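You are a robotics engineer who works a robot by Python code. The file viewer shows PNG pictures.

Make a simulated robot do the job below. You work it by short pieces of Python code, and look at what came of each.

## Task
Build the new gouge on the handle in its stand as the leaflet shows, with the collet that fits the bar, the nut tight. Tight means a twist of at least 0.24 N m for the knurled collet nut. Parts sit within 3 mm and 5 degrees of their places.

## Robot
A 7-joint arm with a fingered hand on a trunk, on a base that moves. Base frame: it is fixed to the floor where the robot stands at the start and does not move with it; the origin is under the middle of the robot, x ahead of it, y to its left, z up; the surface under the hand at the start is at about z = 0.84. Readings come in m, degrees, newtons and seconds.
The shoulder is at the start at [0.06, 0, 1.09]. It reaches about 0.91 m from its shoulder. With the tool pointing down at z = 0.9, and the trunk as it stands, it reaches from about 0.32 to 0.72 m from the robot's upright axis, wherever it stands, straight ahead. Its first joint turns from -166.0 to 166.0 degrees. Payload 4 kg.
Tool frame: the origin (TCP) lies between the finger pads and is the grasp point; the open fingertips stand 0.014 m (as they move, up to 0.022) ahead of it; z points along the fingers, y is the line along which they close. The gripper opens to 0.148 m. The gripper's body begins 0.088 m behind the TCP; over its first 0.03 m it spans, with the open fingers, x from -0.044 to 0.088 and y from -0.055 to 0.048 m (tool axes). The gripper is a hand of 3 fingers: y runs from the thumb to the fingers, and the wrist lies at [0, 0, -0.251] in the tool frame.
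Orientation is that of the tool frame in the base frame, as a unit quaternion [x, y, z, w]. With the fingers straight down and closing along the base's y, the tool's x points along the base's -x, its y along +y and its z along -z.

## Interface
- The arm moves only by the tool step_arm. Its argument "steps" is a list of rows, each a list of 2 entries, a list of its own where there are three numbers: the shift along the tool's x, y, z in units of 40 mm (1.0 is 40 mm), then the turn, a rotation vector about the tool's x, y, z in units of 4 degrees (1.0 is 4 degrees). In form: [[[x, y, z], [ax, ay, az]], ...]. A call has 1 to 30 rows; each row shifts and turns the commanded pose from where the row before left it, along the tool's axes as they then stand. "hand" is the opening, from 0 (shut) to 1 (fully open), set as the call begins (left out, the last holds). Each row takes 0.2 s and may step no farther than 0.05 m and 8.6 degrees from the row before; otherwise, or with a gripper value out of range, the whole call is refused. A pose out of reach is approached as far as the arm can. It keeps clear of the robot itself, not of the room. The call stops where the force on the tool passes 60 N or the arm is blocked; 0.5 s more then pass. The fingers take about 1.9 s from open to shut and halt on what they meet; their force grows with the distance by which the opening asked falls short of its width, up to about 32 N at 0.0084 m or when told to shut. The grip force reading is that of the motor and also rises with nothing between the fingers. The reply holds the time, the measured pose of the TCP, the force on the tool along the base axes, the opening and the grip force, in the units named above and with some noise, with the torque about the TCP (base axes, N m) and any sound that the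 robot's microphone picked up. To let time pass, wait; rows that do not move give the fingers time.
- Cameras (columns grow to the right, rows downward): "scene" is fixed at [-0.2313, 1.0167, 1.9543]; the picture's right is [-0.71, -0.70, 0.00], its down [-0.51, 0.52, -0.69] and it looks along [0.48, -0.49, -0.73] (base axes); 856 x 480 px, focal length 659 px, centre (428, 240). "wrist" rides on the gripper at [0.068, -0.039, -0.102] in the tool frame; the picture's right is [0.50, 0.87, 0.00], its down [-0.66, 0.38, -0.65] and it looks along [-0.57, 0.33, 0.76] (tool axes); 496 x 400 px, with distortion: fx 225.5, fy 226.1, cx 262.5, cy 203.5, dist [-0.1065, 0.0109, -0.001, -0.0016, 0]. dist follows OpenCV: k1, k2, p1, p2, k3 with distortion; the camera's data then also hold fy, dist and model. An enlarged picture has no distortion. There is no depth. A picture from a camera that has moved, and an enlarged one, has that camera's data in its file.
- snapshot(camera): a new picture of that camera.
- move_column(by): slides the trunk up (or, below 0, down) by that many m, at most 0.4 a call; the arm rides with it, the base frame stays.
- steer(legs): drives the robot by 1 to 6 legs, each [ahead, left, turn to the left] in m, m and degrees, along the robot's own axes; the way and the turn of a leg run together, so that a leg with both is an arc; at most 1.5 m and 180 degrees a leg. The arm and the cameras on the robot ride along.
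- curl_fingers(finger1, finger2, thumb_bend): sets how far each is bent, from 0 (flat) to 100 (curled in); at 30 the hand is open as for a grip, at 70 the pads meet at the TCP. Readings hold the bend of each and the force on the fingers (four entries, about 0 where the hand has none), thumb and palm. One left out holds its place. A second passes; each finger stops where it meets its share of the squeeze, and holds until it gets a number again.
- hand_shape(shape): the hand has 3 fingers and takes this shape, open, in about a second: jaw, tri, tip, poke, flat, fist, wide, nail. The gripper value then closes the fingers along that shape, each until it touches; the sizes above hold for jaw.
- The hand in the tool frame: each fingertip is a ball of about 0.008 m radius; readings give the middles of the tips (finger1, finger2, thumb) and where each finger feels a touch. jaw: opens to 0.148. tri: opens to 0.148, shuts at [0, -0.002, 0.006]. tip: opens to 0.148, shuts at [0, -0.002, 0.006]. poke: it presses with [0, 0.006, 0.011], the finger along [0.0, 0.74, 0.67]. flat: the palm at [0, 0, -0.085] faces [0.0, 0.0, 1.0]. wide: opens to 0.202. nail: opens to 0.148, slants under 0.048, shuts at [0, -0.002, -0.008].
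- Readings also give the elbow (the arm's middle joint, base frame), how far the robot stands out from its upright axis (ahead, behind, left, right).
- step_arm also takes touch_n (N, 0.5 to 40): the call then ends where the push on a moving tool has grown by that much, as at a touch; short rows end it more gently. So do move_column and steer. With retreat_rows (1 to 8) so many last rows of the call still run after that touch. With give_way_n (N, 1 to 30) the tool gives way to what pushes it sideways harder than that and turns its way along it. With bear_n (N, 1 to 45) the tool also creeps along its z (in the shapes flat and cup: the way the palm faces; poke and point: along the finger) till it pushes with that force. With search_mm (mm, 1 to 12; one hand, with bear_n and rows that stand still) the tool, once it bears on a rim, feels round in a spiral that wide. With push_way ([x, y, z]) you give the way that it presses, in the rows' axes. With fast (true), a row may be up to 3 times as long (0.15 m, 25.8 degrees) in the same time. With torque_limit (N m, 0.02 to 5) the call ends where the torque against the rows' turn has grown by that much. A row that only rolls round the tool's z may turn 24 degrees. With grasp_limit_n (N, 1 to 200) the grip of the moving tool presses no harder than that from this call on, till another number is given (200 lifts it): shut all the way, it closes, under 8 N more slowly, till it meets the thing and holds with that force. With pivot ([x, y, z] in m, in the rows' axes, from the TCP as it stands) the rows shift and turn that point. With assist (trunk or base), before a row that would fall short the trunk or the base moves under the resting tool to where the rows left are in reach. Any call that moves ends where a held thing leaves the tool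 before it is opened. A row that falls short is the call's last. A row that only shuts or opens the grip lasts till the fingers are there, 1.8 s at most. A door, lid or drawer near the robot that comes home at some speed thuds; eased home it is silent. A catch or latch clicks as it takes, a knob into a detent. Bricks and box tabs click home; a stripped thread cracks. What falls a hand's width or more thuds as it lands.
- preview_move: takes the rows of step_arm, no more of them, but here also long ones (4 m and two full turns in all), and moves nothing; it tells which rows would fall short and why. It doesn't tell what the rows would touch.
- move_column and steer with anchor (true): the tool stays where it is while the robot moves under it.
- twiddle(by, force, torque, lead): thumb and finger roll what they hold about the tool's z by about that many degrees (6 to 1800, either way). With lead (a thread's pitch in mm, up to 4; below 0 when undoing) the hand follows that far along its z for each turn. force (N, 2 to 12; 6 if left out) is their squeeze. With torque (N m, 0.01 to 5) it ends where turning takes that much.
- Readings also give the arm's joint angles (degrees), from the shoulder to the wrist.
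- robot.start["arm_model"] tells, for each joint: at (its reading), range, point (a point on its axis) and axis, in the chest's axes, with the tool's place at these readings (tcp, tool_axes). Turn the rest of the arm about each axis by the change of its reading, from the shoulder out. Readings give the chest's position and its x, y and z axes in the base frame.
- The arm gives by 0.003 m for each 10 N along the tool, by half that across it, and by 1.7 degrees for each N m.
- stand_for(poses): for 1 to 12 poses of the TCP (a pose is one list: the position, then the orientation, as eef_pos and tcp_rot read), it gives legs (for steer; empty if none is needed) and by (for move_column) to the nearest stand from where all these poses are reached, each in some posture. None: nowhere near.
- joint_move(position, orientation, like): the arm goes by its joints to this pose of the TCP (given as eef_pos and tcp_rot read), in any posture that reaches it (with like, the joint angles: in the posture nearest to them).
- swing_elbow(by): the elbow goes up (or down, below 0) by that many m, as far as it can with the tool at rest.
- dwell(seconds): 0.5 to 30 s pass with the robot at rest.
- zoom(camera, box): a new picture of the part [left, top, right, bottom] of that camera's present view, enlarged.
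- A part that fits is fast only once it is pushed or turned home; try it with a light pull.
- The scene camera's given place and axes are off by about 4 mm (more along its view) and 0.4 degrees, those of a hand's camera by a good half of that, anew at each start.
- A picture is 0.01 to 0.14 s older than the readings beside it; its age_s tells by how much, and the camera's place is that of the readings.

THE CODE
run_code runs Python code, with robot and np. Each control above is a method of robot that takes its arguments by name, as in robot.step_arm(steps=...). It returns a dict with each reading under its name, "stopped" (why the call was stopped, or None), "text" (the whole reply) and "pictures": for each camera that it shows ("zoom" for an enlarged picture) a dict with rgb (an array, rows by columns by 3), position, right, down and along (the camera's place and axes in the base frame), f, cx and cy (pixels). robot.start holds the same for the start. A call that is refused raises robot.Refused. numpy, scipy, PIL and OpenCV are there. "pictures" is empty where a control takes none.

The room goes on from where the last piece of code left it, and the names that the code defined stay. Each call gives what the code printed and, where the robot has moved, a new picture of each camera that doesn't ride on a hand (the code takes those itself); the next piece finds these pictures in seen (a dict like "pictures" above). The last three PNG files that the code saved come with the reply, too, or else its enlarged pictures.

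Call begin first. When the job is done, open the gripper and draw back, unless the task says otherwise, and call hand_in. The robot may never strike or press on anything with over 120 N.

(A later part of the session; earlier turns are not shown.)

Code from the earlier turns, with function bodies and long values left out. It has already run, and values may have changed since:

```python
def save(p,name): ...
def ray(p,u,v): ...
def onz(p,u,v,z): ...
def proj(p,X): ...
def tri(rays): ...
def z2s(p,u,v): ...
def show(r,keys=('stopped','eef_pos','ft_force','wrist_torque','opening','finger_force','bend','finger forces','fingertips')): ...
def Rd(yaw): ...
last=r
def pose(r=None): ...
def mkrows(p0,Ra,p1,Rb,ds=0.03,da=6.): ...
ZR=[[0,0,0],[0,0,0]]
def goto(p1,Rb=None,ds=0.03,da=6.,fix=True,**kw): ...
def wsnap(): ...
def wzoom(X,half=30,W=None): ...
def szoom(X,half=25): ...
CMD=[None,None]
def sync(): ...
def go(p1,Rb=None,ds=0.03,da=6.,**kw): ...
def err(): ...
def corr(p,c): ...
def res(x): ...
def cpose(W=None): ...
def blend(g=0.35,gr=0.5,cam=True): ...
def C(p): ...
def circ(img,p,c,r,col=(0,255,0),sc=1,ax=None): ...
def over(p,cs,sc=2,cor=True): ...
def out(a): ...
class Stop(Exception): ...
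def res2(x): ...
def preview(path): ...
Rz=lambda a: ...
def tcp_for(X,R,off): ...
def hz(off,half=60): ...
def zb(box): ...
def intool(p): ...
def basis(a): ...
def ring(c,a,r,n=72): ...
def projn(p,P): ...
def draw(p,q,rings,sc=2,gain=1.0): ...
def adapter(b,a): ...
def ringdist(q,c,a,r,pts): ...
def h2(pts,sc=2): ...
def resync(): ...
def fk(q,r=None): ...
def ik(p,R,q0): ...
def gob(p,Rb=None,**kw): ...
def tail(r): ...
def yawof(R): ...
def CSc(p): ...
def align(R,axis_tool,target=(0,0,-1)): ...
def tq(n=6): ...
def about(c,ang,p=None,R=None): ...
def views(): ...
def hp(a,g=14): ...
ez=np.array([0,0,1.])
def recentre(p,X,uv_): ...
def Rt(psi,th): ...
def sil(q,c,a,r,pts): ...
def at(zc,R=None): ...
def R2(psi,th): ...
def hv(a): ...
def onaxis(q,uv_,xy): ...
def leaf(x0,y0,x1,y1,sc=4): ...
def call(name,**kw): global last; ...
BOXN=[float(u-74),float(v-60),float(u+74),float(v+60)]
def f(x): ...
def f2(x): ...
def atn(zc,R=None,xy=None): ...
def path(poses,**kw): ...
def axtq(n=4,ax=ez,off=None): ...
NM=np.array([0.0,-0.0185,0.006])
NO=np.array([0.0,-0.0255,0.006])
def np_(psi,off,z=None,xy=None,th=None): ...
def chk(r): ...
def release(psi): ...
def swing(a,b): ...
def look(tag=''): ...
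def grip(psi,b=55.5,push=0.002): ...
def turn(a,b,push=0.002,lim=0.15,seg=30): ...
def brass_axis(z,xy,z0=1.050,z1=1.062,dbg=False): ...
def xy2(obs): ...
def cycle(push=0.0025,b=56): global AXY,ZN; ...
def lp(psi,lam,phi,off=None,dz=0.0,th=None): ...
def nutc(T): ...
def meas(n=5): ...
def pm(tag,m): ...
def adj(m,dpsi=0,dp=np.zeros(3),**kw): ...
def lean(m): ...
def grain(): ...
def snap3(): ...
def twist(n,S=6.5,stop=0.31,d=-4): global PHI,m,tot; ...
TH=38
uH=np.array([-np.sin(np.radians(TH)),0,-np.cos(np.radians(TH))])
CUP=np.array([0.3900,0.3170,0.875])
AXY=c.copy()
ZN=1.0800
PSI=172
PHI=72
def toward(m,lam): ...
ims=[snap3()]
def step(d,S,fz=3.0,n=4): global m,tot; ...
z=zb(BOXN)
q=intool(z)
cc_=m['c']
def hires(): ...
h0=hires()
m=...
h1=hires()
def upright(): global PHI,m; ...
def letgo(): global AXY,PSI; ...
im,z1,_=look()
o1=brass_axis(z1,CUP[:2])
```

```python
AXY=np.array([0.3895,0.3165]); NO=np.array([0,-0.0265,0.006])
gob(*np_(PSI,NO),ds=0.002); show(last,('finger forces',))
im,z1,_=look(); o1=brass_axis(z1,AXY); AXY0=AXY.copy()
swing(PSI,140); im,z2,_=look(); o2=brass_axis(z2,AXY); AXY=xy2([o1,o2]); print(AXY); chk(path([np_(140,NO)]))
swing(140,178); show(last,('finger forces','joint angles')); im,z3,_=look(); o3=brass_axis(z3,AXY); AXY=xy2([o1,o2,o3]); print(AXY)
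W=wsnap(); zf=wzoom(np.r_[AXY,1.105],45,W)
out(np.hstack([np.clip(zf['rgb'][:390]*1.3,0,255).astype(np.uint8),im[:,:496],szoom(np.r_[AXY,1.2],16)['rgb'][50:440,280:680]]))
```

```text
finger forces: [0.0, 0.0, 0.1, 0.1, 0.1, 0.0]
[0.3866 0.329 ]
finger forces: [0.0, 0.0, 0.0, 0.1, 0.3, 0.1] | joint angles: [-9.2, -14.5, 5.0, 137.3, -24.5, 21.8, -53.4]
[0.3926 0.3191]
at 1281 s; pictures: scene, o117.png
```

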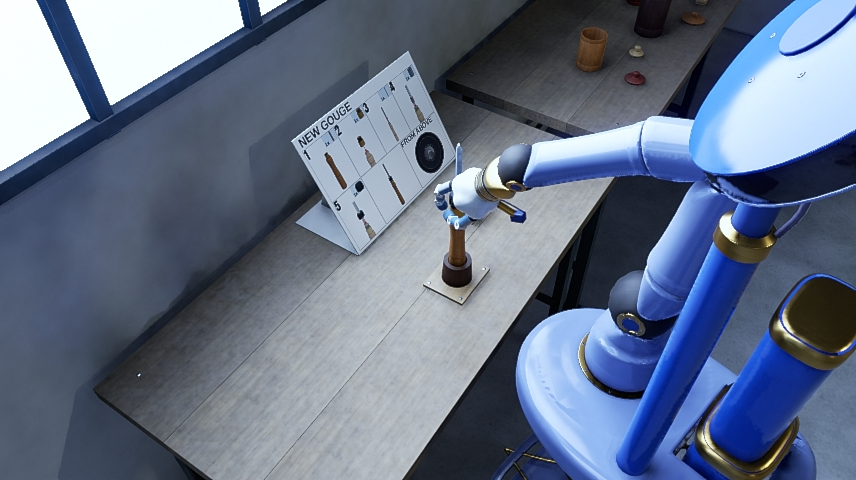

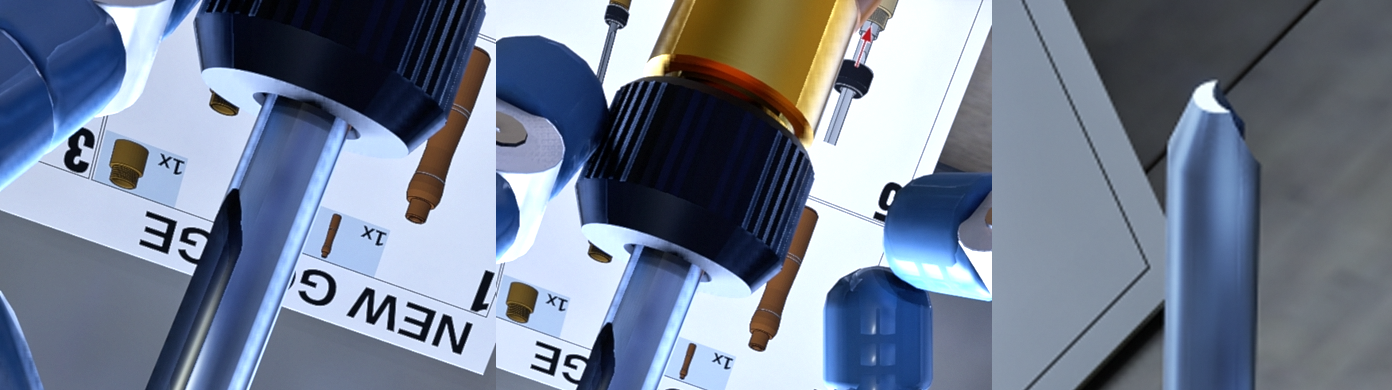

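```python
AXY=np.array([0.3895,0.3170]); gob(*np_(178,NO),ds=0.002); call('dwell',seconds=2); show(last,('finger forces',))
im,z3,_=look(); o3=brass_axis(z3,AXY); c=xy2([o1,o3]); print(c)
if np.linalg.norm(c-AXY)<0.004: AXY=c
PSI=178
chk(path([np_(PSI,NM+[0,-0.002,0])]))
call('curl_fingers',thumb_bend=50); call('curl_fingers',thumb_bend=54); m=meas(3); pm('',m)
for f_,t_ in ((71,57),(72,60)):
    call('curl_fingers',finger1=f_,finger2=f_,thumb_bend=t_); m=meas(3); pm((f_,t_,last['bend'],lean(m)),m)
PHI=88
for lam in (3.5,4.5,5.2,5.7,6.1,6.5,6.9):
    adj(m,0,toward(m,lam)); m=meas(3); pm(lean(m),m)
    if np.hypot(*m['F'][:2])>9 or m['ff'][2]<3: break
W=wsnap(); Wt=intool(W); u,v=proj(Wt,m['c']+uH*0.02); BOXF=[float(u-50),float(v-40),float(u+50),float(v+40)]
def rel():
    return np.mean([zb(BOXF)['rgb'].astype(np.float32) for i in range(3)],0)[:390]
RI=[rel()]; out(np.clip(np.hstack([RI[0]*1.6,zb(BOXN)['rgb'][:390]*1.6]),0,255).astype(np.uint8))
```

```text
finger forces: [0.0, 0.0, 0.0, 0.1, 0.0, 0.0]
[0.3936 0.3096]
 tq -0.010 F [ 0.8 -0.7 -0. ] ff [ 5.6 11.5 13.8] c [ -1.4 -16.2   7.1] touch [[8.0, -0.0, 7.0], [-9.0, 1.0, 4.0], [-0.0, -34.0, 7.0]]
(71, 57, [70.0, 71.0, 53.0], (1.0, 81)) tq -0.035 F [-0.  -0.2  0.4] ff [ 9.4 13.9 21.2] c [ -0.7 -16.8   6.6] touch [[7.0, -1.0, 5.0], [-5.0, 1.0, 4.0], [-1.0, -35.0, 6.0]]
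(72, 60, [71.0, 70.0, 59.0], (1.2, 22)) tq -0.028 F [-0.7 -1.5  2.6] ff [10.7 12.9 18.4] c [ -3.4 -18.8   8.6] touch [[4.0, -2.0, 10.0], [-6.0, -1.0, 5.0], [-1.0, -37.0, 12.0]]
(3.6, 90) tq -0.099 F [ 0.4 -2.3  3.2] ff [ 0.  14.4 15.5] c [ -3.  -18.5   8.4] touch [[nan, nan, nan], [-5.0, -1.0, 5.0], [-1.0, -36.0, 13.0]]
(4.5, 89) tq -0.045 F [ 0.4 -2.9  2.5] ff [ 0.1 14.4 15.6] c [ -2.8 -18.4   8.2] touch [[nan, nan, nan], [-5.0, -1.0, 5.0], [-0.0, -36.0, 13.0]]
(4.9, 90) tq -0.056 F [ 0.7 -4.9  3.5] ff [ 0.  13.7 16.8] c [ -2.3 -19.6   7.8] touch [[nan, nan, nan], [-4.0, -2.0, 4.0], [-0.0, -37.0, 13.0]]
(5.6, 87) tq -0.029 F [ 0.  -5.8  5.2] ff [ 0.  13.4 17.7] c [ -2.5 -19.8   7.9] touch [[nan, nan, nan], [-4.0, -2.0, 4.0], [0.0, -38.0, 13.0]]
(6.1, 88) tq -0.047 F [ 0.5 -7.5  5.8] ff [ 0.1 13.  18.7] c [ -2.4 -19.8   7.8] touch [[nan, nan, nan], [-4.0, -2.0, 4.0], [0.0, -38.0, 13.0]]
(6.3, 88) tq 0.003 F [ 0.2 -7.2  5.4] ff [ 0.  13.3 18.5] c [ -2.4 -20.7   7.8] touch [[nan, nan, nan], [-4.0, -3.0, 5.0], [-0.0, -38.0, 13.0]]
(6.6, 88) tq -0.006 F [ 1.5 -9.8  6.3] ff [ 0.  11.9 19.9] c [ -2.5 -21.8   8. ] touch [[nan, nan, nan], [-4.0, -4.0, 5.0], [-0.0, -40.0, 12.0]]
at 1304 s; pictures: scene, o118.png
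```

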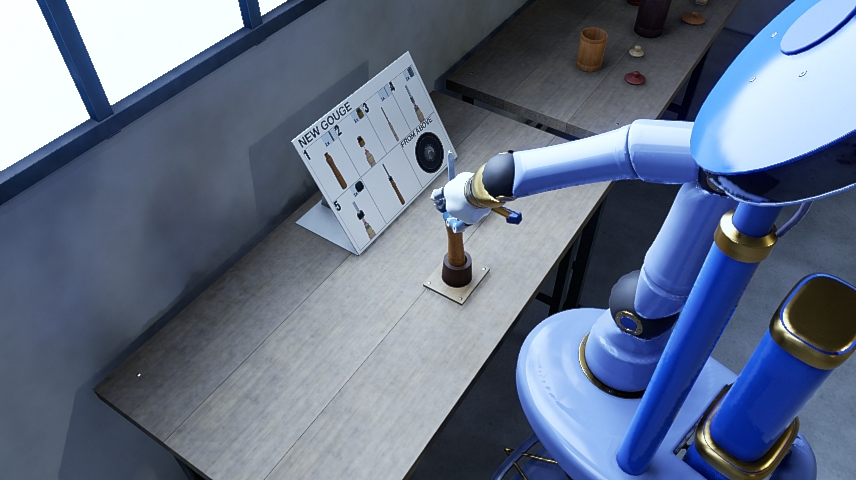

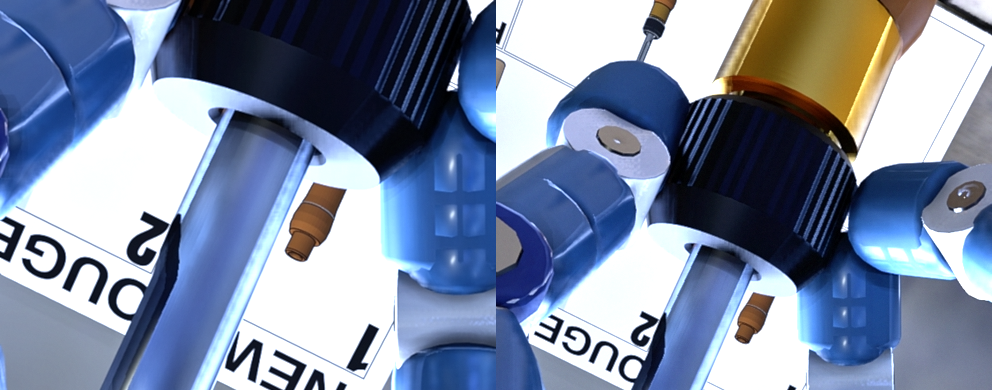

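```python
import inspect
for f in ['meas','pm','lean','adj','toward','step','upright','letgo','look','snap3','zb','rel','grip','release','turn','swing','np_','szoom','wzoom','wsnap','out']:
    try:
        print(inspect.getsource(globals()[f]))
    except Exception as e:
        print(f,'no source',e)
m=meas(3); pm(m)
print(PSI,TH,PHI,ZN,NM,NO,BOXN,BOXF)
```

```text
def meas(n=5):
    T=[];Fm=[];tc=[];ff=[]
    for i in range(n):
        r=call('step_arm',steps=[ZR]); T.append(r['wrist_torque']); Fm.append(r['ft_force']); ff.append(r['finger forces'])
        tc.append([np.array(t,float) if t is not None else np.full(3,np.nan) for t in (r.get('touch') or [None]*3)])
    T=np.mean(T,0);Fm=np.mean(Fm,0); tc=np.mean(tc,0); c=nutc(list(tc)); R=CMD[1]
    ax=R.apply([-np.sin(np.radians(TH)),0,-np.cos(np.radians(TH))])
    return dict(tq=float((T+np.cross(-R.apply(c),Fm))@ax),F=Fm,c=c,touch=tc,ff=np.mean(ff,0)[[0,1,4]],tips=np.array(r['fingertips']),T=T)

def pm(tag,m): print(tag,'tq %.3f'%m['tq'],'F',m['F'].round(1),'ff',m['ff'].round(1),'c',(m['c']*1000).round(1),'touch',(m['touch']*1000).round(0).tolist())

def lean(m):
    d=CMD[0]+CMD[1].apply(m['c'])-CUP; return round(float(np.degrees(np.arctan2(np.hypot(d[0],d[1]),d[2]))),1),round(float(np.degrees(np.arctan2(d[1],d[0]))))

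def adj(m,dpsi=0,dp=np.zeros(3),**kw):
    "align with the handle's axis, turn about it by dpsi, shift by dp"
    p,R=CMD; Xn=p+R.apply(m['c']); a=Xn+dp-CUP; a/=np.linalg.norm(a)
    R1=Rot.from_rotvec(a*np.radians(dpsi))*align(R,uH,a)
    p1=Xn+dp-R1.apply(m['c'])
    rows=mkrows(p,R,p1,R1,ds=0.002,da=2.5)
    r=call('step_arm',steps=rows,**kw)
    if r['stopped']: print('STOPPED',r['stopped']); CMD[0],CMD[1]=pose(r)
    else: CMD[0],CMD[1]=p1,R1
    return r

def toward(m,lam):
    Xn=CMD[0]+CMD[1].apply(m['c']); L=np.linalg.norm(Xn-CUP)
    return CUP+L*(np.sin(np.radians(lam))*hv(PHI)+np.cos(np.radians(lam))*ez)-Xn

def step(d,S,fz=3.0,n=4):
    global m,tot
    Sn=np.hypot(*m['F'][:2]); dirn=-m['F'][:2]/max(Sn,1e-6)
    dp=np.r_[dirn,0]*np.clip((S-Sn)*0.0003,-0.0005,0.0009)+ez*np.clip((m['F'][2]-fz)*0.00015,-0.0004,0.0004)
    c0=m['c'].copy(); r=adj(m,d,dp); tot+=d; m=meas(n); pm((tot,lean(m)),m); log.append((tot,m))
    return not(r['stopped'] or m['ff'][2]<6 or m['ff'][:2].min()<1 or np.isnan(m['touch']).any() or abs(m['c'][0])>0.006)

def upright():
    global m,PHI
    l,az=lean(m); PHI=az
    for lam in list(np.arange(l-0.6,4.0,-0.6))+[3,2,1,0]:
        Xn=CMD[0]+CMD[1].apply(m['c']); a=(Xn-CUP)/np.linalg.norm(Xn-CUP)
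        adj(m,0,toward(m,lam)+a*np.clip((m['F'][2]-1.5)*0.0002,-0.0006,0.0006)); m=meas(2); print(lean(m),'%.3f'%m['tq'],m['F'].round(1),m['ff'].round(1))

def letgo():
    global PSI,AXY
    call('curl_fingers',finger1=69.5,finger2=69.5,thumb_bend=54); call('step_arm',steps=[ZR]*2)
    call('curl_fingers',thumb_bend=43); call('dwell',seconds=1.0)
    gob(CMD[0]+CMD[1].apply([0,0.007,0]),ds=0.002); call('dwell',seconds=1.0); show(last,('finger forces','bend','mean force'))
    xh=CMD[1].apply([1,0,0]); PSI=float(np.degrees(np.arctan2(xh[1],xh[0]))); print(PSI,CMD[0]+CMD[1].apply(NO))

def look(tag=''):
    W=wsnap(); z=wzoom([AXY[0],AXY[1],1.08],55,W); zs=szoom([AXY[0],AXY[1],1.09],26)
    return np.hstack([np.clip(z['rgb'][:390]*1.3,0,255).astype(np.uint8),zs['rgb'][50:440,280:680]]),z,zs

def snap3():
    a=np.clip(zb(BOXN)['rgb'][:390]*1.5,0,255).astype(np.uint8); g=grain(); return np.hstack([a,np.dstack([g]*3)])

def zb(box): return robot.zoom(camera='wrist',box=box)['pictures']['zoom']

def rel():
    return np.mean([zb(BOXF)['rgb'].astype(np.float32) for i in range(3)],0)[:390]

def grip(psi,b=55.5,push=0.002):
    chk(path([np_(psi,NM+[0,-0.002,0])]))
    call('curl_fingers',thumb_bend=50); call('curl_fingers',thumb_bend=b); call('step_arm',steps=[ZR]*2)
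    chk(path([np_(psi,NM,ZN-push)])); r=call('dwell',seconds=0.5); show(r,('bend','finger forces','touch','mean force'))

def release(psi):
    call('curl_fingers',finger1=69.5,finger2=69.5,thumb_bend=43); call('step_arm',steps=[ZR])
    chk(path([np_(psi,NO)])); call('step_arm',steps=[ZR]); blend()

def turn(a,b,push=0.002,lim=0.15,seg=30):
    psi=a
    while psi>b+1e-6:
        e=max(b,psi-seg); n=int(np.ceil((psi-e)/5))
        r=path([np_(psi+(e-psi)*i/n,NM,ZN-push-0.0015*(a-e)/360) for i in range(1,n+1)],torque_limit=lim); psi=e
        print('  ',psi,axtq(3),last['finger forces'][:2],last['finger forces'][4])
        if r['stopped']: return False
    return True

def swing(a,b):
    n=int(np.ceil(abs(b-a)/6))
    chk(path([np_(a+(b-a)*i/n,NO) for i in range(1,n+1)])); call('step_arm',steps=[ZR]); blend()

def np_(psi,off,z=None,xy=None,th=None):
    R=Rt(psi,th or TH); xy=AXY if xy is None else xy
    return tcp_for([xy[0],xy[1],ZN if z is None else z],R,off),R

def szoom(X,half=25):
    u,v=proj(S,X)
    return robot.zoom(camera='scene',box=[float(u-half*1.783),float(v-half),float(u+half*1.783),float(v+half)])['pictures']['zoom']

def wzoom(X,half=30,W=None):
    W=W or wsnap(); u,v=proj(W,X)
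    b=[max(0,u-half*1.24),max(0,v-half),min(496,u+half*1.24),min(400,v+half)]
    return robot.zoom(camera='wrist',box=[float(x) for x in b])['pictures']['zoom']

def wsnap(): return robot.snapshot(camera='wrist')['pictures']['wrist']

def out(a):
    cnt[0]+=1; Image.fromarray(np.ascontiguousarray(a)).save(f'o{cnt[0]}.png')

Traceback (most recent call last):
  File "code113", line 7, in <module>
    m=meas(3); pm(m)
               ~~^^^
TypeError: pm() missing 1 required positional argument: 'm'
at 1305 s; pictures: scene
```

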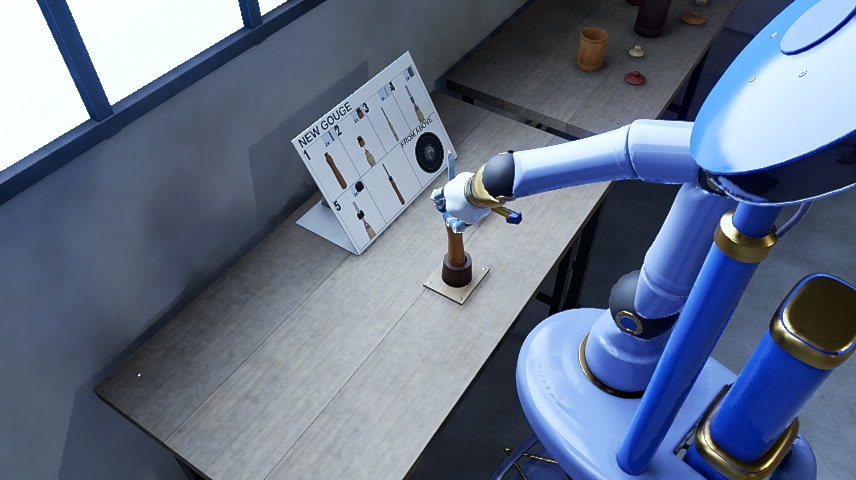

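```python
m=meas(3); pm('now',m); print(lean(m))
print(PSI,TH,PHI,ZN,NM,NO,BOXN,BOXF)
z1=robot.zoom(camera='scene',box=[280,40,480,260])['pictures']['zoom']
z2=robot.zoom(camera='scene',box=[385,110,475,190])['pictures']['zoom']
out(z1['rgb']); out(z2['rgb'])
```

```text
now tq -0.002 F [  1.3 -10.    6.6] ff [ 0.  12.3 19.7] c [ -2.6 -21.9   8. ] touch [[nan, nan, nan], [-4.0, -4.0, 6.0], [-0.0, -40.0, 12.0]]
(6.6, 87)
178 38 88 1.08 [ 0.     -0.0185  0.006 ] [ 0.     -0.0265  0.006 ] [153.44499721630265, 112.55781648328337, 301.4449972163027, 232.55781648328337] [165.98495718878536, 164.1144713209358, 265.98495718878536, 244.1144713209358]
at 1306 s; pictures: scene, o119.png, o120.png
```

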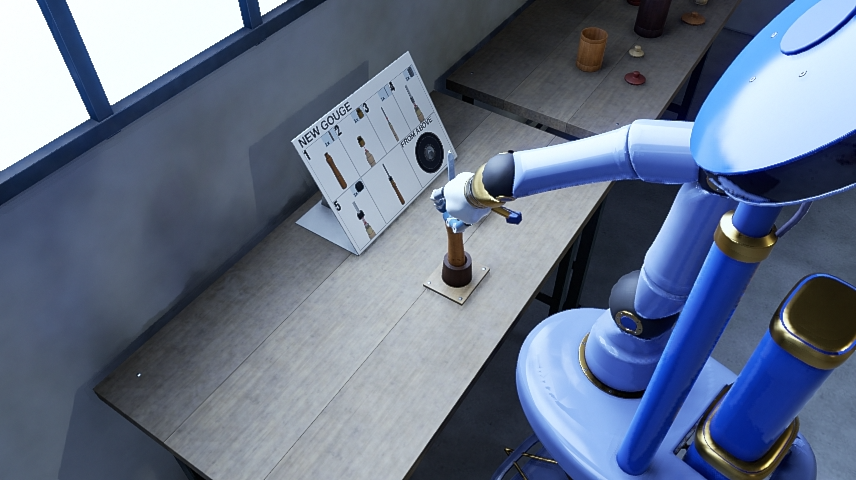

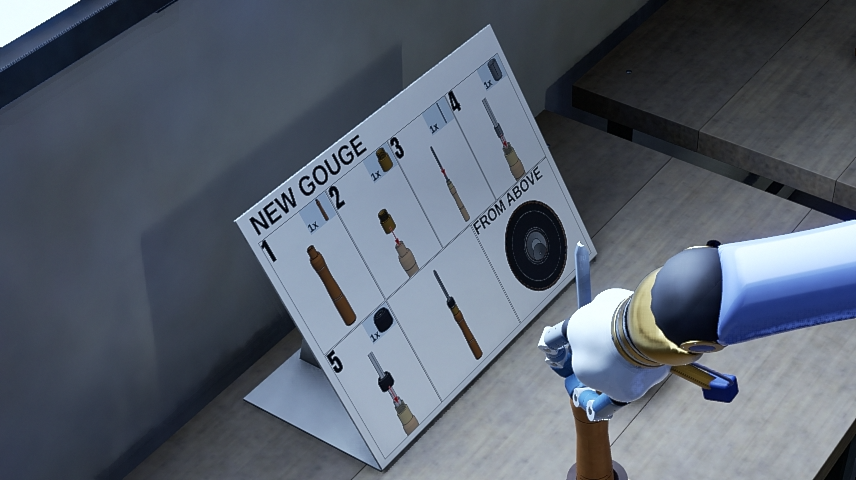

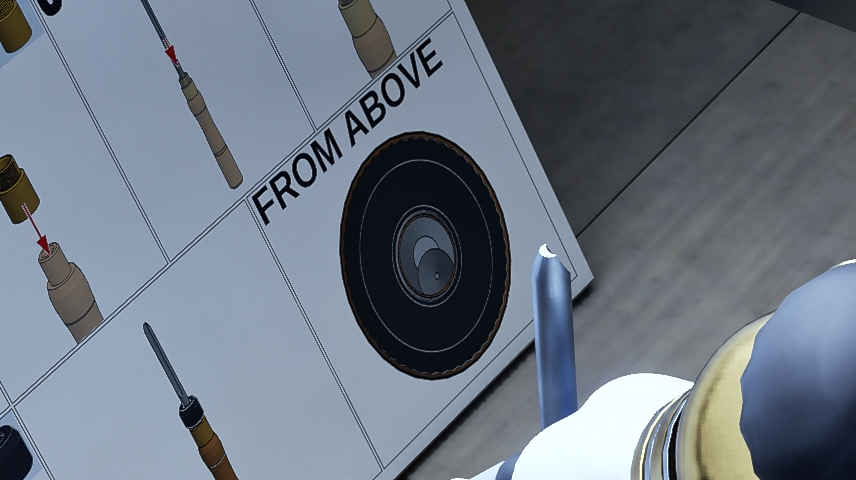

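```python
upright(); letgo()
img,z,zs=look(); out(img)
```

```text
(6.0, 88) 0.019 [ 0.6 -7.4  4.4] [ 0.  13.8 18.2]
(5.5, 86) -0.003 [-0.1 -3.2  2.5] [ 0.  15.4 16.2]
(5.3, 87) -0.027 [ 0.4 -1.4  3. ] [ 0.  17.  15.5]
(4.2, 88) 0.004 [ 0.3 -1.   3.2] [ 0.  17.4 15.3]
(2.9, 83) 0.007 [-0.1 -1.1  1.4] [ 0.  17.4 15.2]
(2.2, 92) 0.007 [ 0.4 -1.  -0. ] [ 0.  17.2 15.1]
(0.8, 81) -0.000 [-0.2 -1.2  0.2] [ 0.1 17.3 15. ]
(0.1, 36) -0.028 [ 0.2 -0.7  0.2] [ 0.  17.6 14.9]
finger forces: [0.0, 0.0, 0.0, 0.0, 0.0, 0.1] | bend: [69.0, 69.0, 44.0] | mean force: [0.07, -0.11, -0.19]
178.06499506069875 [0.3871 0.3178 1.0808]
at 1323 s; pictures: scene, o121.png
```

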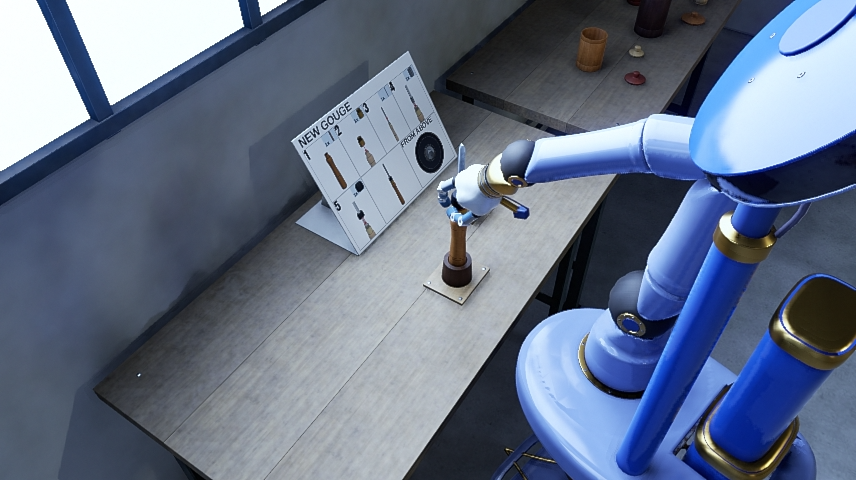

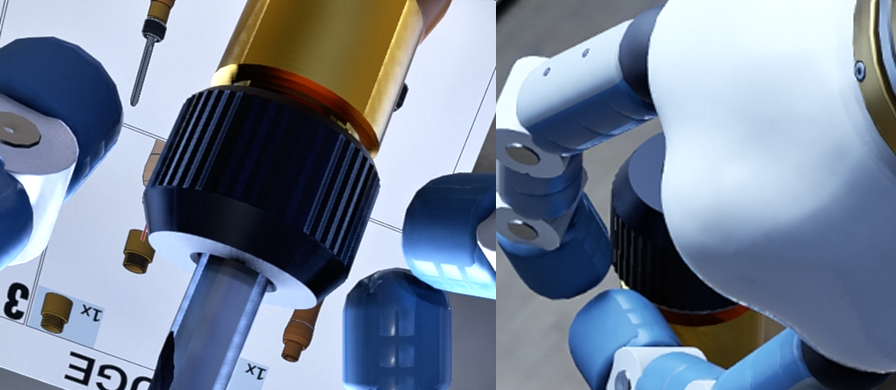

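```python
print(AXY,PSI)
PSI=178
chk(path([np_(PSI,NM+[0,-0.002,0])])); r=call('dwell',seconds=0.5); show(r,('bend','finger forces','touch','mean force'))
for kw in (dict(thumb_bend=50),dict(thumb_bend=54)):
    call('curl_fingers',**kw); r=call('dwell',seconds=0.5); show(r,('bend','finger forces','touch','mean force'))
r=call('curl_fingers',finger1=71,finger2=71,thumb_bend=57); r=call('dwell',seconds=0.5); show(r,('bend','finger forces','touch','mean force'))
img,z,zs=look(); out(img)
```

```text
[0.3895 0.317 ] 178.06499506069875
bend: [69.0, 69.0, 44.0] | finger forces: [0.1, 0.0, 0.1, 0.0, 0.1, 0.0] | touch: None | mean force: [0.16, 0.21, -0.27]
bend: [69.0, 69.0, 50.0] | finger forces: [0.1, 0.0, 0.1, 0.1, 0.1, 0.0] | touch: None | mean force: [-0.01, 0.28, -0.15]
bend: [69.0, 69.0, 53.0] | finger forces: [4.9, 7.5, 0.0, 0.0, 13.2, 0.0] | touch: [[0.0067, -0.0004, 0.0069], [-0.0078, -0.0003, 0.0061], [0.0003, -0.0355, 0.0065]] | mean force: [0.0, -0.37, 0.57]
bend: [68.0, 69.0, 58.0] | finger forces: [12.8, 9.6, 0.0, 0.0, 19.8, 0.0] | touch: [[0.0041, 0.0047, 0.0097], [-0.0059, 0.0038, 0.0107], [0.0006, -0.0307, 0.0086]] | mean force: [-0.04, -0.75, 2.32]
at 1329 s; pictures: scene, o122.png
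```

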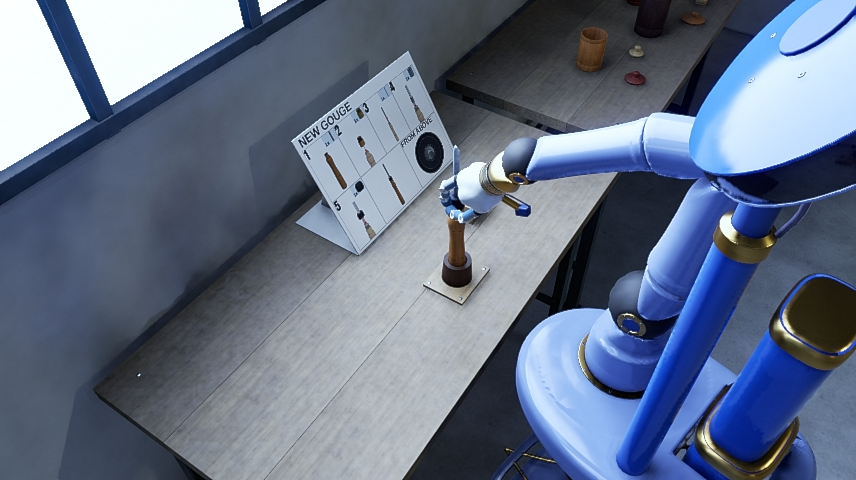

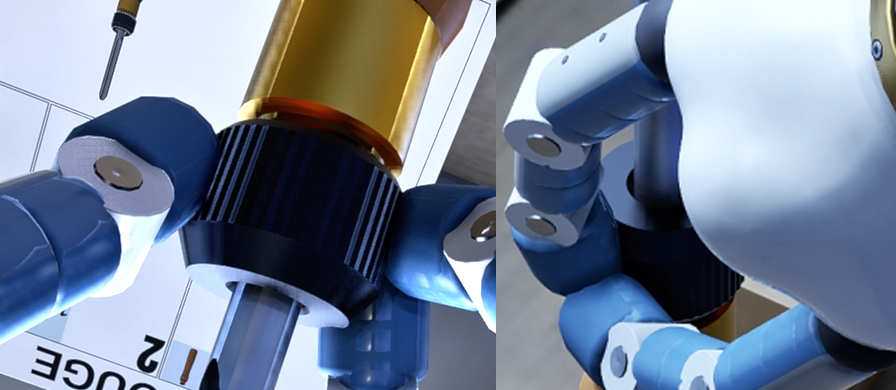

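```python
r=call('curl_fingers',finger1=72,finger2=72,thumb_bend=60); r=call('dwell',seconds=0.5); show(r,('bend','finger forces','touch','mean force'))
m=meas(3); pm('grip',m); print(lean(m))
PHI=76
for lam in [1.5,3,4,4.8,5.4]:
    Xn=CMD[0]+CMD[1].apply(m['c']); a=(Xn-CUP)/np.linalg.norm(Xn-CUP)
    adj(m,0,toward(m,lam)+a*np.clip((m['F'][2]-2.5)*0.0002,-0.0006,0.0006)); m=meas(2); pm((lam,lean(m)),m)
    if np.hypot(*m['F'][:2])>6: break
```

```text
bend: [68.0, 70.0, 57.0] | finger forces: [15.6, 20.7, 0.0, 0.1, 31.0, 0.1] | touch: [[0.0067, 0.0047, 0.0093], [-0.0076, 0.0036, 0.0109], [-0.0003, -0.03, 0.0086]] | mean force: [0.14, -0.39, 0.12]
grip tq -0.024 F [ 0.2 -0.2  0.1] ff [15.6 20.7 31.1] c [ -2.  -12.3   7.6] touch [[7.0, 4.0, 9.0], [-7.0, 4.0, 11.0], [0.0, -30.0, 8.0]]
(2.4, 74)
(1.5, (1.4, 89)) tq 0.005 F [0.4 0.7 0.7] ff [15.4 22.4 30.8] c [ -1.  -12.5   6.8] touch [[7.0, 4.0, 9.0], [-8.0, 3.0, 11.0], [1.0, -30.0, 8.0]]
(3, (3.0, 69)) tq 0.032 F [-0.3 -0.4  3.5] ff [15.4 22.7 31.2] c [ -2.1 -12.7   7.7] touch [[6.0, 4.0, 8.0], [-8.0, 3.0, 12.0], [-1.0, -30.0, 8.0]]
(4, (3.9, 83)) tq -0.031 F [ 1.  -0.1  0.6] ff [16.2 23.  31. ] c [ -0.7 -12.8   6.5] touch [[6.0, 4.0, 10.0], [-8.0, 3.0, 11.0], [0.0, -30.0, 8.0]]
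(4.8, (4.8, 73)) tq 0.061 F [-0.  -1.7  2.7] ff [15.  21.2 31.6] c [ -1.4 -13.    7.1] touch [[6.0, 4.0, 9.0], [-8.0, 3.0, 11.0], [-0.0, -31.0, 8.0]]
(5.4, (5.3, 72)) tq 0.028 F [ 0.8 -3.   6. ] ff [15.3 22.4 32.5] c [ -2.4 -13.7   7.9] touch [[6.0, 3.0, 10.0], [-9.0, 2.0, 11.0], [-0.0, -31.0, 8.0]]
at 1338 s; pictures: scene
```

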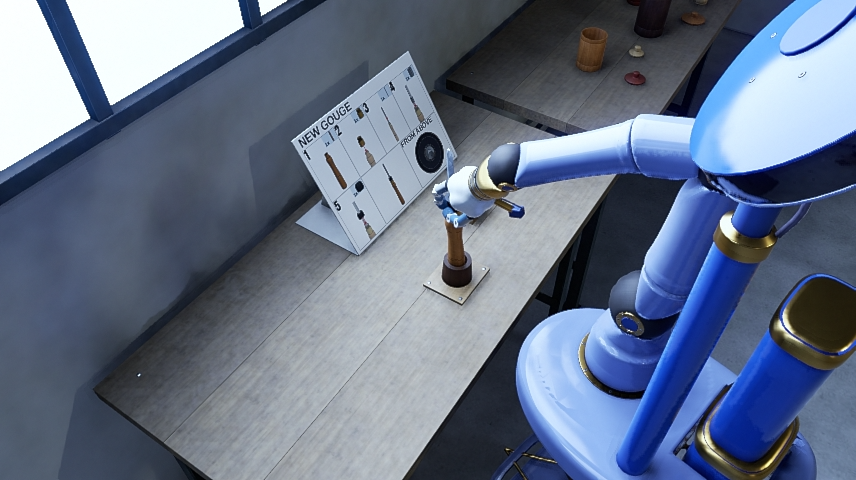

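```python
tot=0; log=[]
for i in range(14):
    Xn=CMD[0]+CMD[1].apply(m['c'])
    Sn=np.hypot(*m['F'][:2])
    if Sn>14.5: break
    dp=hv(PHI)*np.clip((15.5-Sn)*0.0003,0,0.0012)+ez*np.clip((m['F'][2]-3)*0.00015,-0.0004,0.0005)
    r=adj(m,0,dp); m=meas(3); pm((i,lean(m)),m)
    if r['stopped'] or np.isnan(m['touch']).any() or m['ff'][:2].min()<3: break
RI=[rel()]; out(np.clip(RI[0]*1.6,0,255).astype(np.uint8))
```

```text
(0, (5.5, 75)) tq 0.033 F [ 0.6 -4.4  3.5] ff [15.4 23.5 32.8] c [ -1.7 -13.7   7.3] touch [[6.0, 3.0, 9.0], [-8.0, 2.0, 11.0], [0.0, -31.0, 8.0]]
(1, (6.0, 72)) tq 0.030 F [ 0.4 -4.6  1.1] ff [15.2 23.5 32.7] c [ -2.5 -13.7   8. ] touch [[6.0, 3.0, 10.0], [-8.0, 2.0, 11.0], [1.0, -31.0, 8.0]]
(2, (5.9, 75)) tq 0.056 F [ 0.3 -6.5  2.8] ff [14.3 24.4 33.7] c [ -1.5 -14.7   7.2] touch [[6.0, 2.0, 10.0], [-8.0, 1.0, 11.0], [0.0, -32.0, 8.0]]
(3, (6.3, 75)) tq 0.068 F [-0.  -7.2  3.5] ff [13.8 23.9 34.1] c [ -1.6 -14.7   7.3] touch [[6.0, 2.0, 9.0], [-8.0, 1.0, 11.0], [-0.0, -32.0, 8.0]]
(4, (6.4, 76)) tq 0.071 F [-0.9 -8.5  2.3] ff [13.7 24.6 34.8] c [ -1.  -15.3   6.8] touch [[6.0, 2.0, 10.0], [-8.0, 0.0, 11.0], [-0.0, -33.0, 8.0]]
(5, (6.7, 73)) tq 0.039 F [ -0.6 -10.    1.5] ff [13.6 21.8 35.4] c [ -1.9 -15.8   7.5] touch [[6.0, 1.0, 10.0], [-8.0, 0.0, 11.0], [0.0, -34.0, 8.0]]
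(6, (6.8, 73)) tq 0.044 F [ -1.5 -11.2   1.9] ff [12.7 22.9 36.1] c [ -1.9 -16.6   7.5] touch [[6.0, 0.0, 10.0], [-8.0, -1.0, 12.0], [-0.0, -34.0, 8.0]]
(7, (6.9, 75)) tq 0.017 F [ -1.1 -10.9   4.6] ff [13.3 25.9 36.7] c [ -1.  -17.1   6.8] touch [[6.0, 0.0, 10.0], [-8.0, -1.0, 10.0], [-0.0, -35.0, 8.0]]
(8, (7.1, 74)) tq 0.040 F [ -2.3 -12.9   4.2] ff [12.  21.9 37.1] c [ -1.5 -17.7   7.2] touch [[6.0, -1.0, 9.0], [-8.0, -2.0, 11.0], [0.0, -35.0, 8.0]]
(9, (7.3, 73)) tq 0.051 F [ -2.3 -12.7   4.1] ff [12.  21.9 37.1] c [ -1.6 -17.8   7.2] touch [[6.0, -1.0, 9.0], [-8.0, -2.0, 11.0], [0.0, -35.0, 8.0]]
(10, (7.1, 74)) tq -0.006 F [ -1.7 -13.    1.5] ff [12.2 17.7 32.9] c [ -1.2 -19.1   7. ] touch [[6.0, -2.0, 10.0], [-8.0, -3.0, 10.0], [-0.0, -36.0, 8.0]]
(11, (7.4, 73)) tq -0.007 F [ -2.3 -12.9   1.9] ff [12.3 17.7 32.9] c [ -1.6 -18.8   7.2] touch [[6.0, -2.0, 10.0], [-8.0, -3.0, 10.0], [-0.0, -36.0, 8.0]]
(12, (7.5, 73)) tq -0.004 F [ -2.1 -13.4   2. ] ff [12.  18.9 33.2] c [ -1.5 -19.3   7.2] touch [[7.0, -2.0, 10.0], [-8.0, -3.0, 10.0], [-0.0, -37.0, 8.0]]
(13, (7.6, 76)) tq -0.047 F [ -2.6 -15.5   2. ] ff [11.7 18.3 33.7] c [ -0.4 -19.2   6.3] touch [[8.0, -2.0, 10.0], [-8.0, -4.0, 10.0], [-0.0, -37.0, 8.0]]
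at 1358 s; pictures: scene, o123.png
```

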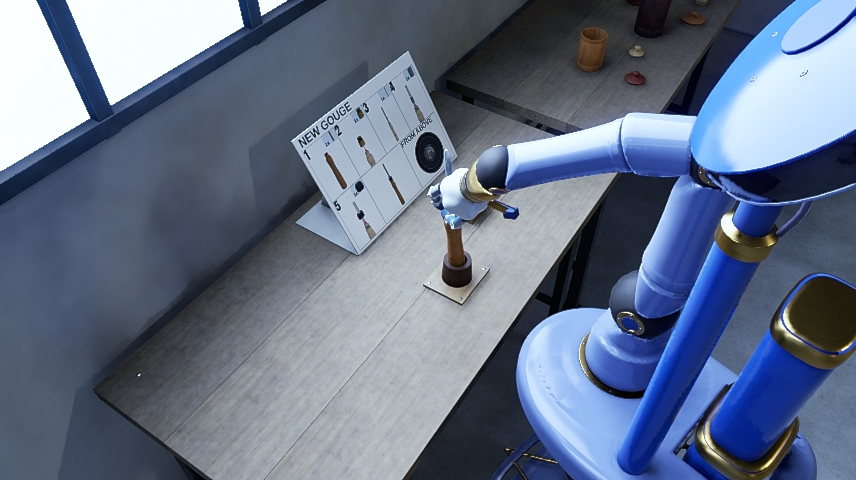

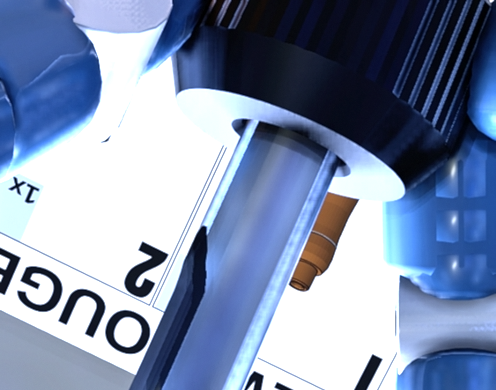

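```python
for i in range(5):
    ok=step(-4,15.5,n=3)
    RI.append(rel())
    if not ok or abs(m['tq'])>0.40: print('end',ok); break
out(np.clip(np.vstack([np.hstack(RI[0:3]),np.hstack((RI[3:6]+[RI[-1]]*3)[:3])])*1.6,0,255).astype(np.uint8))
```

```text
(-4, (7.2, 77)) tq 0.123 F [ -3.5 -15.2   4.6] ff [13.  16.9 34.2] c [ -0.  -20.6   6. ] touch [[7.0, -4.0, 9.0], [-7.0, -5.0, 10.0], [0.0, -38.0, 8.0]]
(-8, (7.0, 76)) tq 0.238 F [ -3.  -13.5   4.5] ff [14.9 20.1 34.2] c [ -0.3 -21.2   6.2] touch [[7.0, -4.0, 8.0], [-6.0, -5.0, 9.0], [-0.0, -39.0, 8.0]]
(-12, (7.1, 76)) tq 0.282 F [ -3.7 -13.4   2. ] ff [17.1  8.4 34.7] c [ -0.2 -21.4   6.2] touch [[8.0, -5.0, 7.0], [-5.0, -5.0, 11.0], [-0.0, -39.0, 8.0]]
(-16, (7.2, 75)) tq 0.337 F [ -2.8 -13.8   2.8] ff [17.8  8.  35.2] c [ -0.4 -21.3   6.3] touch [[8.0, -5.0, 7.0], [-3.0, -5.0, 11.0], [0.0, -39.0, 8.0]]
(-20, (7.2, 80)) tq 0.335 F [ -3.8 -14.5   4.4] ff [17.3  8.1 36. ] c [  1.  -22.1   5.2] touch [[8.0, -5.0, 7.0], [-3.0, -6.0, 11.0], [-0.0, -40.0, 8.0]]
at 1366 s; pictures: scene, o124.png
```

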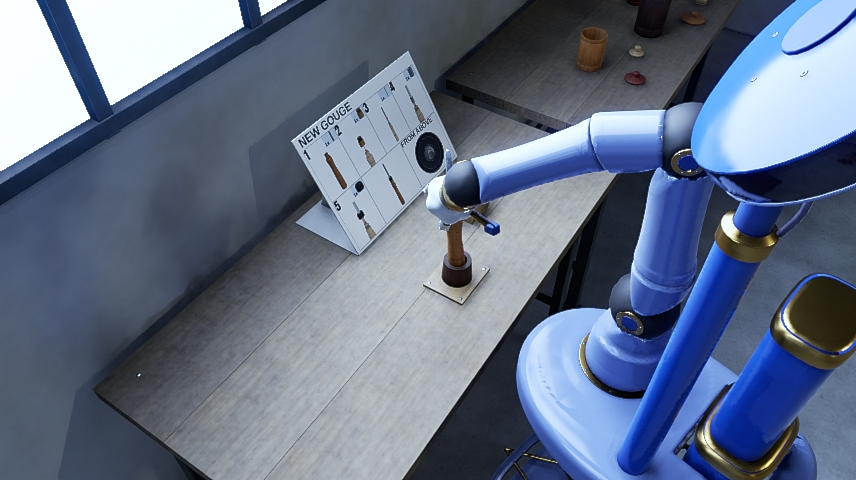

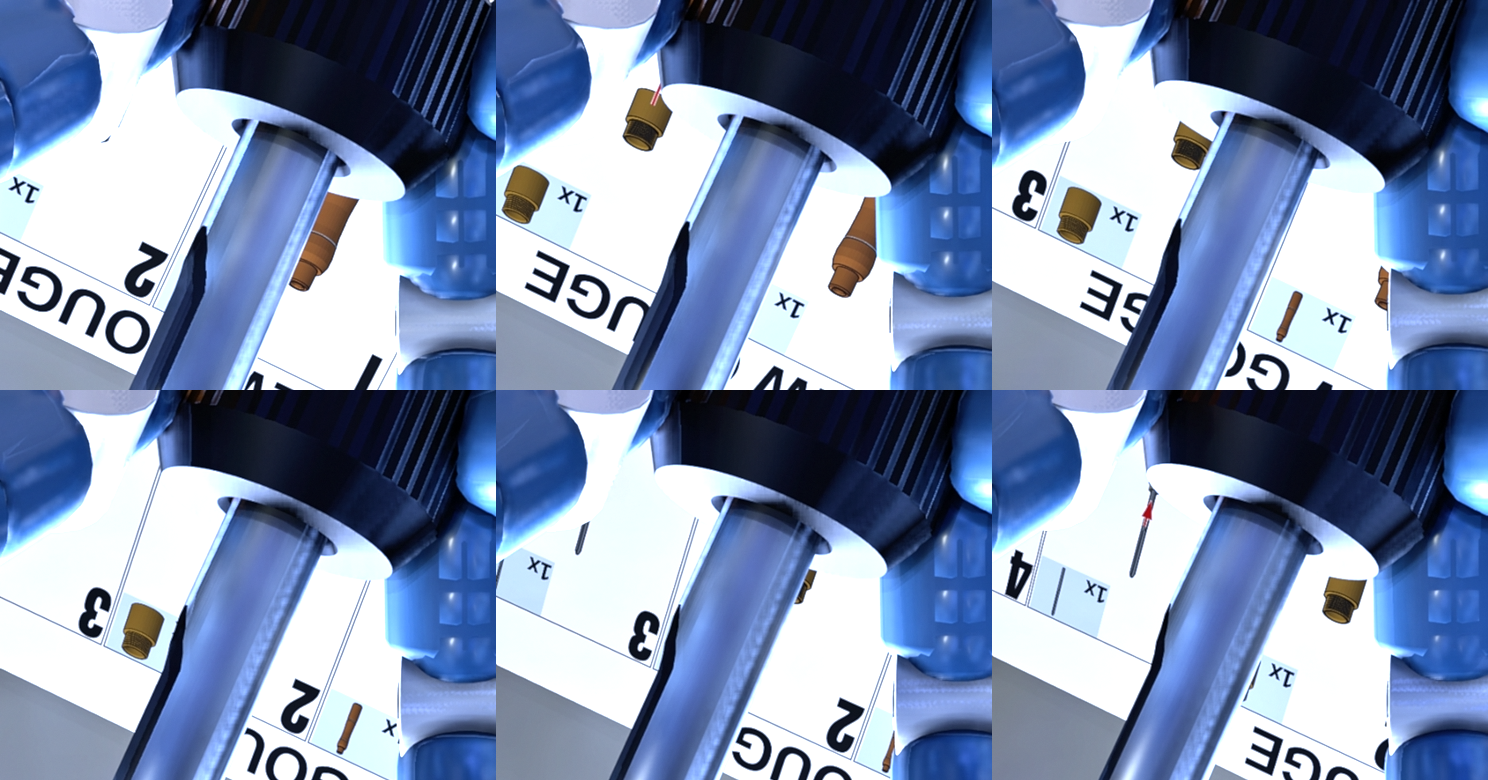

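```python
K=[np.mean([zb(BOXN)['rgb'].astype(np.float32) for i in range(3)],0)[:390]]
for i in range(2):
    ok=step(-3,15.5,n=3)
    RI.append(rel()); K.append(np.mean([zb(BOXN)['rgb'].astype(np.float32) for i in range(3)],0)[:390])
    if not ok or abs(m['tq'])>0.39: print('end',ok); break
g=lambda a,k: np.clip(255*(np.clip(a,0,255)/255)**0.6*k,0,255).astype(np.uint8)
out(np.vstack([g(np.hstack((K+[K[-1]]*2)[:3]),1.1),g(np.hstack((RI[5:]+[RI[-1]]*2)[:3]),1.1)]))
```

```text
(-23, (7.2, 79)) tq 0.355 F [ -5.2 -13.1   2.8] ff [18.3  8.1 36.1] c [  0.8 -22.1   5.3] touch [[8.0, -5.0, 7.0], [-3.0, -6.0, 11.0], [-0.0, -40.0, 7.0]]
(-26, (7.2, 78)) tq 0.327 F [ -5.7 -14.    3. ] ff [18.5  7.9 36. ] c [  0.3 -22.3   5.7] touch [[9.0, -6.0, 6.0], [-3.0, -6.0, 11.0], [0.0, -40.0, 7.0]]
at 1370 s; pictures: scene, o125.png
```

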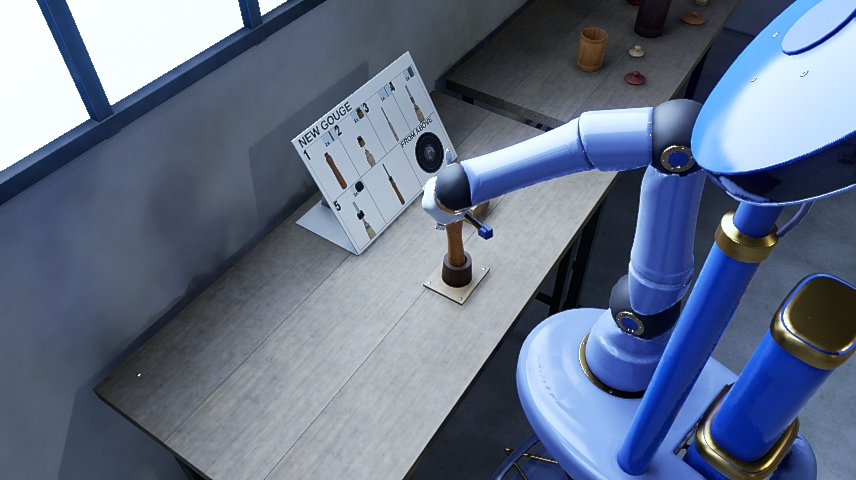

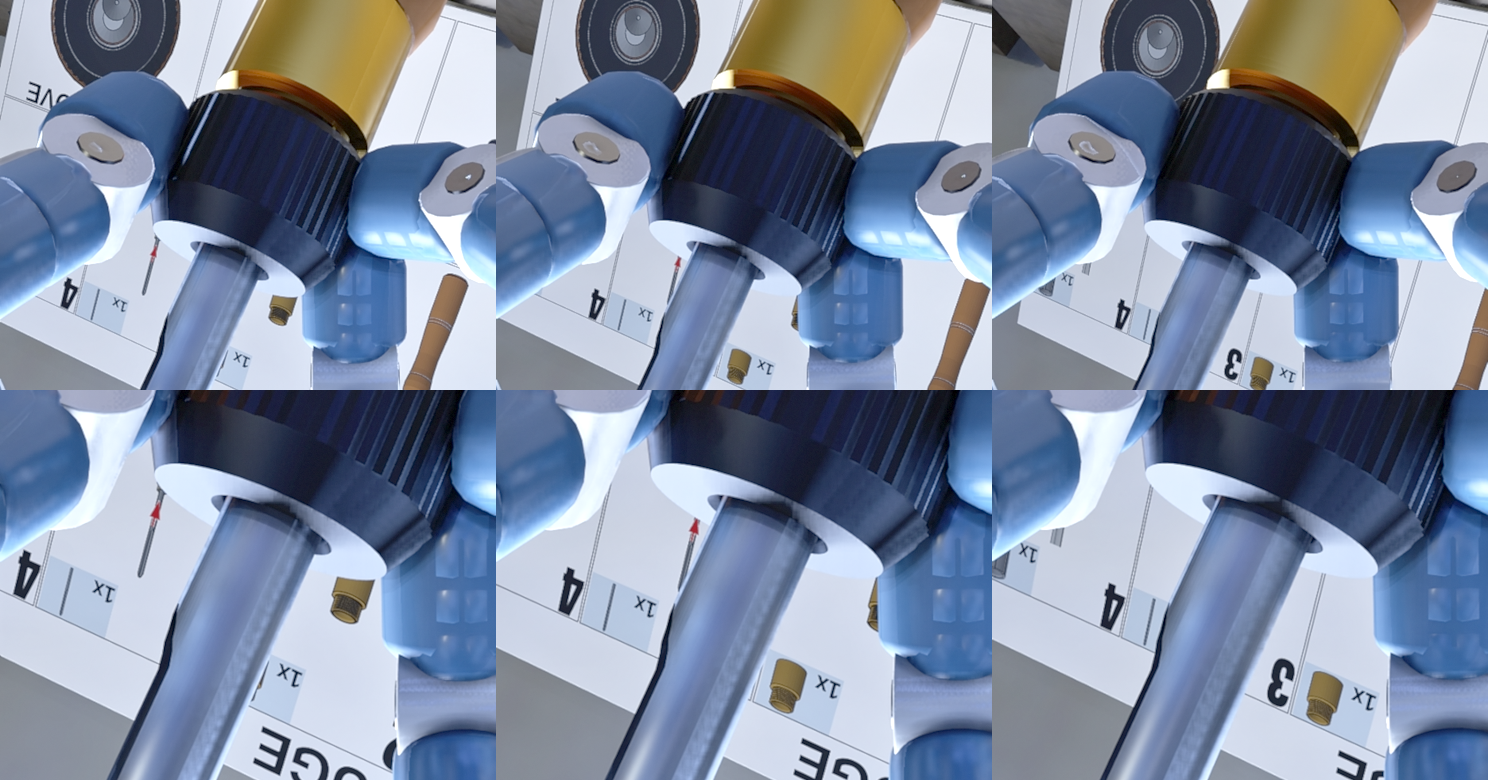

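```python
upright()
m=meas(3); pm('up',m); print(lean(m))
xh=CMD[1].apply([1,0,0]); print(np.degrees(np.arctan2(xh[1],xh[0])))
zs=szoom([AXY[0],AXY[1],1.16],40); out(zs['rgb'])
```

```text
(6.9, 82) 0.216 [ -5.2 -11.1  -0.1] [19.2  8.1 31.8]
(6.0, 73) 0.157 [-3.7 -7.8  1.2] [19.3  8.8 30. ]
(5.5, 72) 0.120 [-2.8 -6.5  0.9] [18.4  9.2 28.8]
(5.3, 81) 0.096 [-2.2 -3.9  0.4] [19.2 10.1 27.6]
(4.6, 74) 0.068 [-0.8 -0.8  0.5] [19.  10.8 26.6]
(3.2, 78) 0.021 [-0.4 -0.2 -0.2] [18.9 11.3 25.8]
(2.2, 76) -0.001 [ 0. -0.  0.] [17.7 11.4 25.6]
(1.0, 84) 0.016 [-0.3 -1.  -0.1] [18.  11.6 25.7]
(0.8, 46) 0.011 [ 0.2 -0.4 -0.2] [17.7 10.4 24. ]
up tq 0.013 F [-0.1 -0.7  0.3] ff [17.1 10.8 23.8] c [ -1.  -13.8   6.8] touch [[6.0, 3.0, 8.0], [-7.0, 2.0, 10.0], [0.0, -31.0, 7.0]]
(0.7, 40)
152.02487940450098
at 1384 s; pictures: scene, o126.png
```

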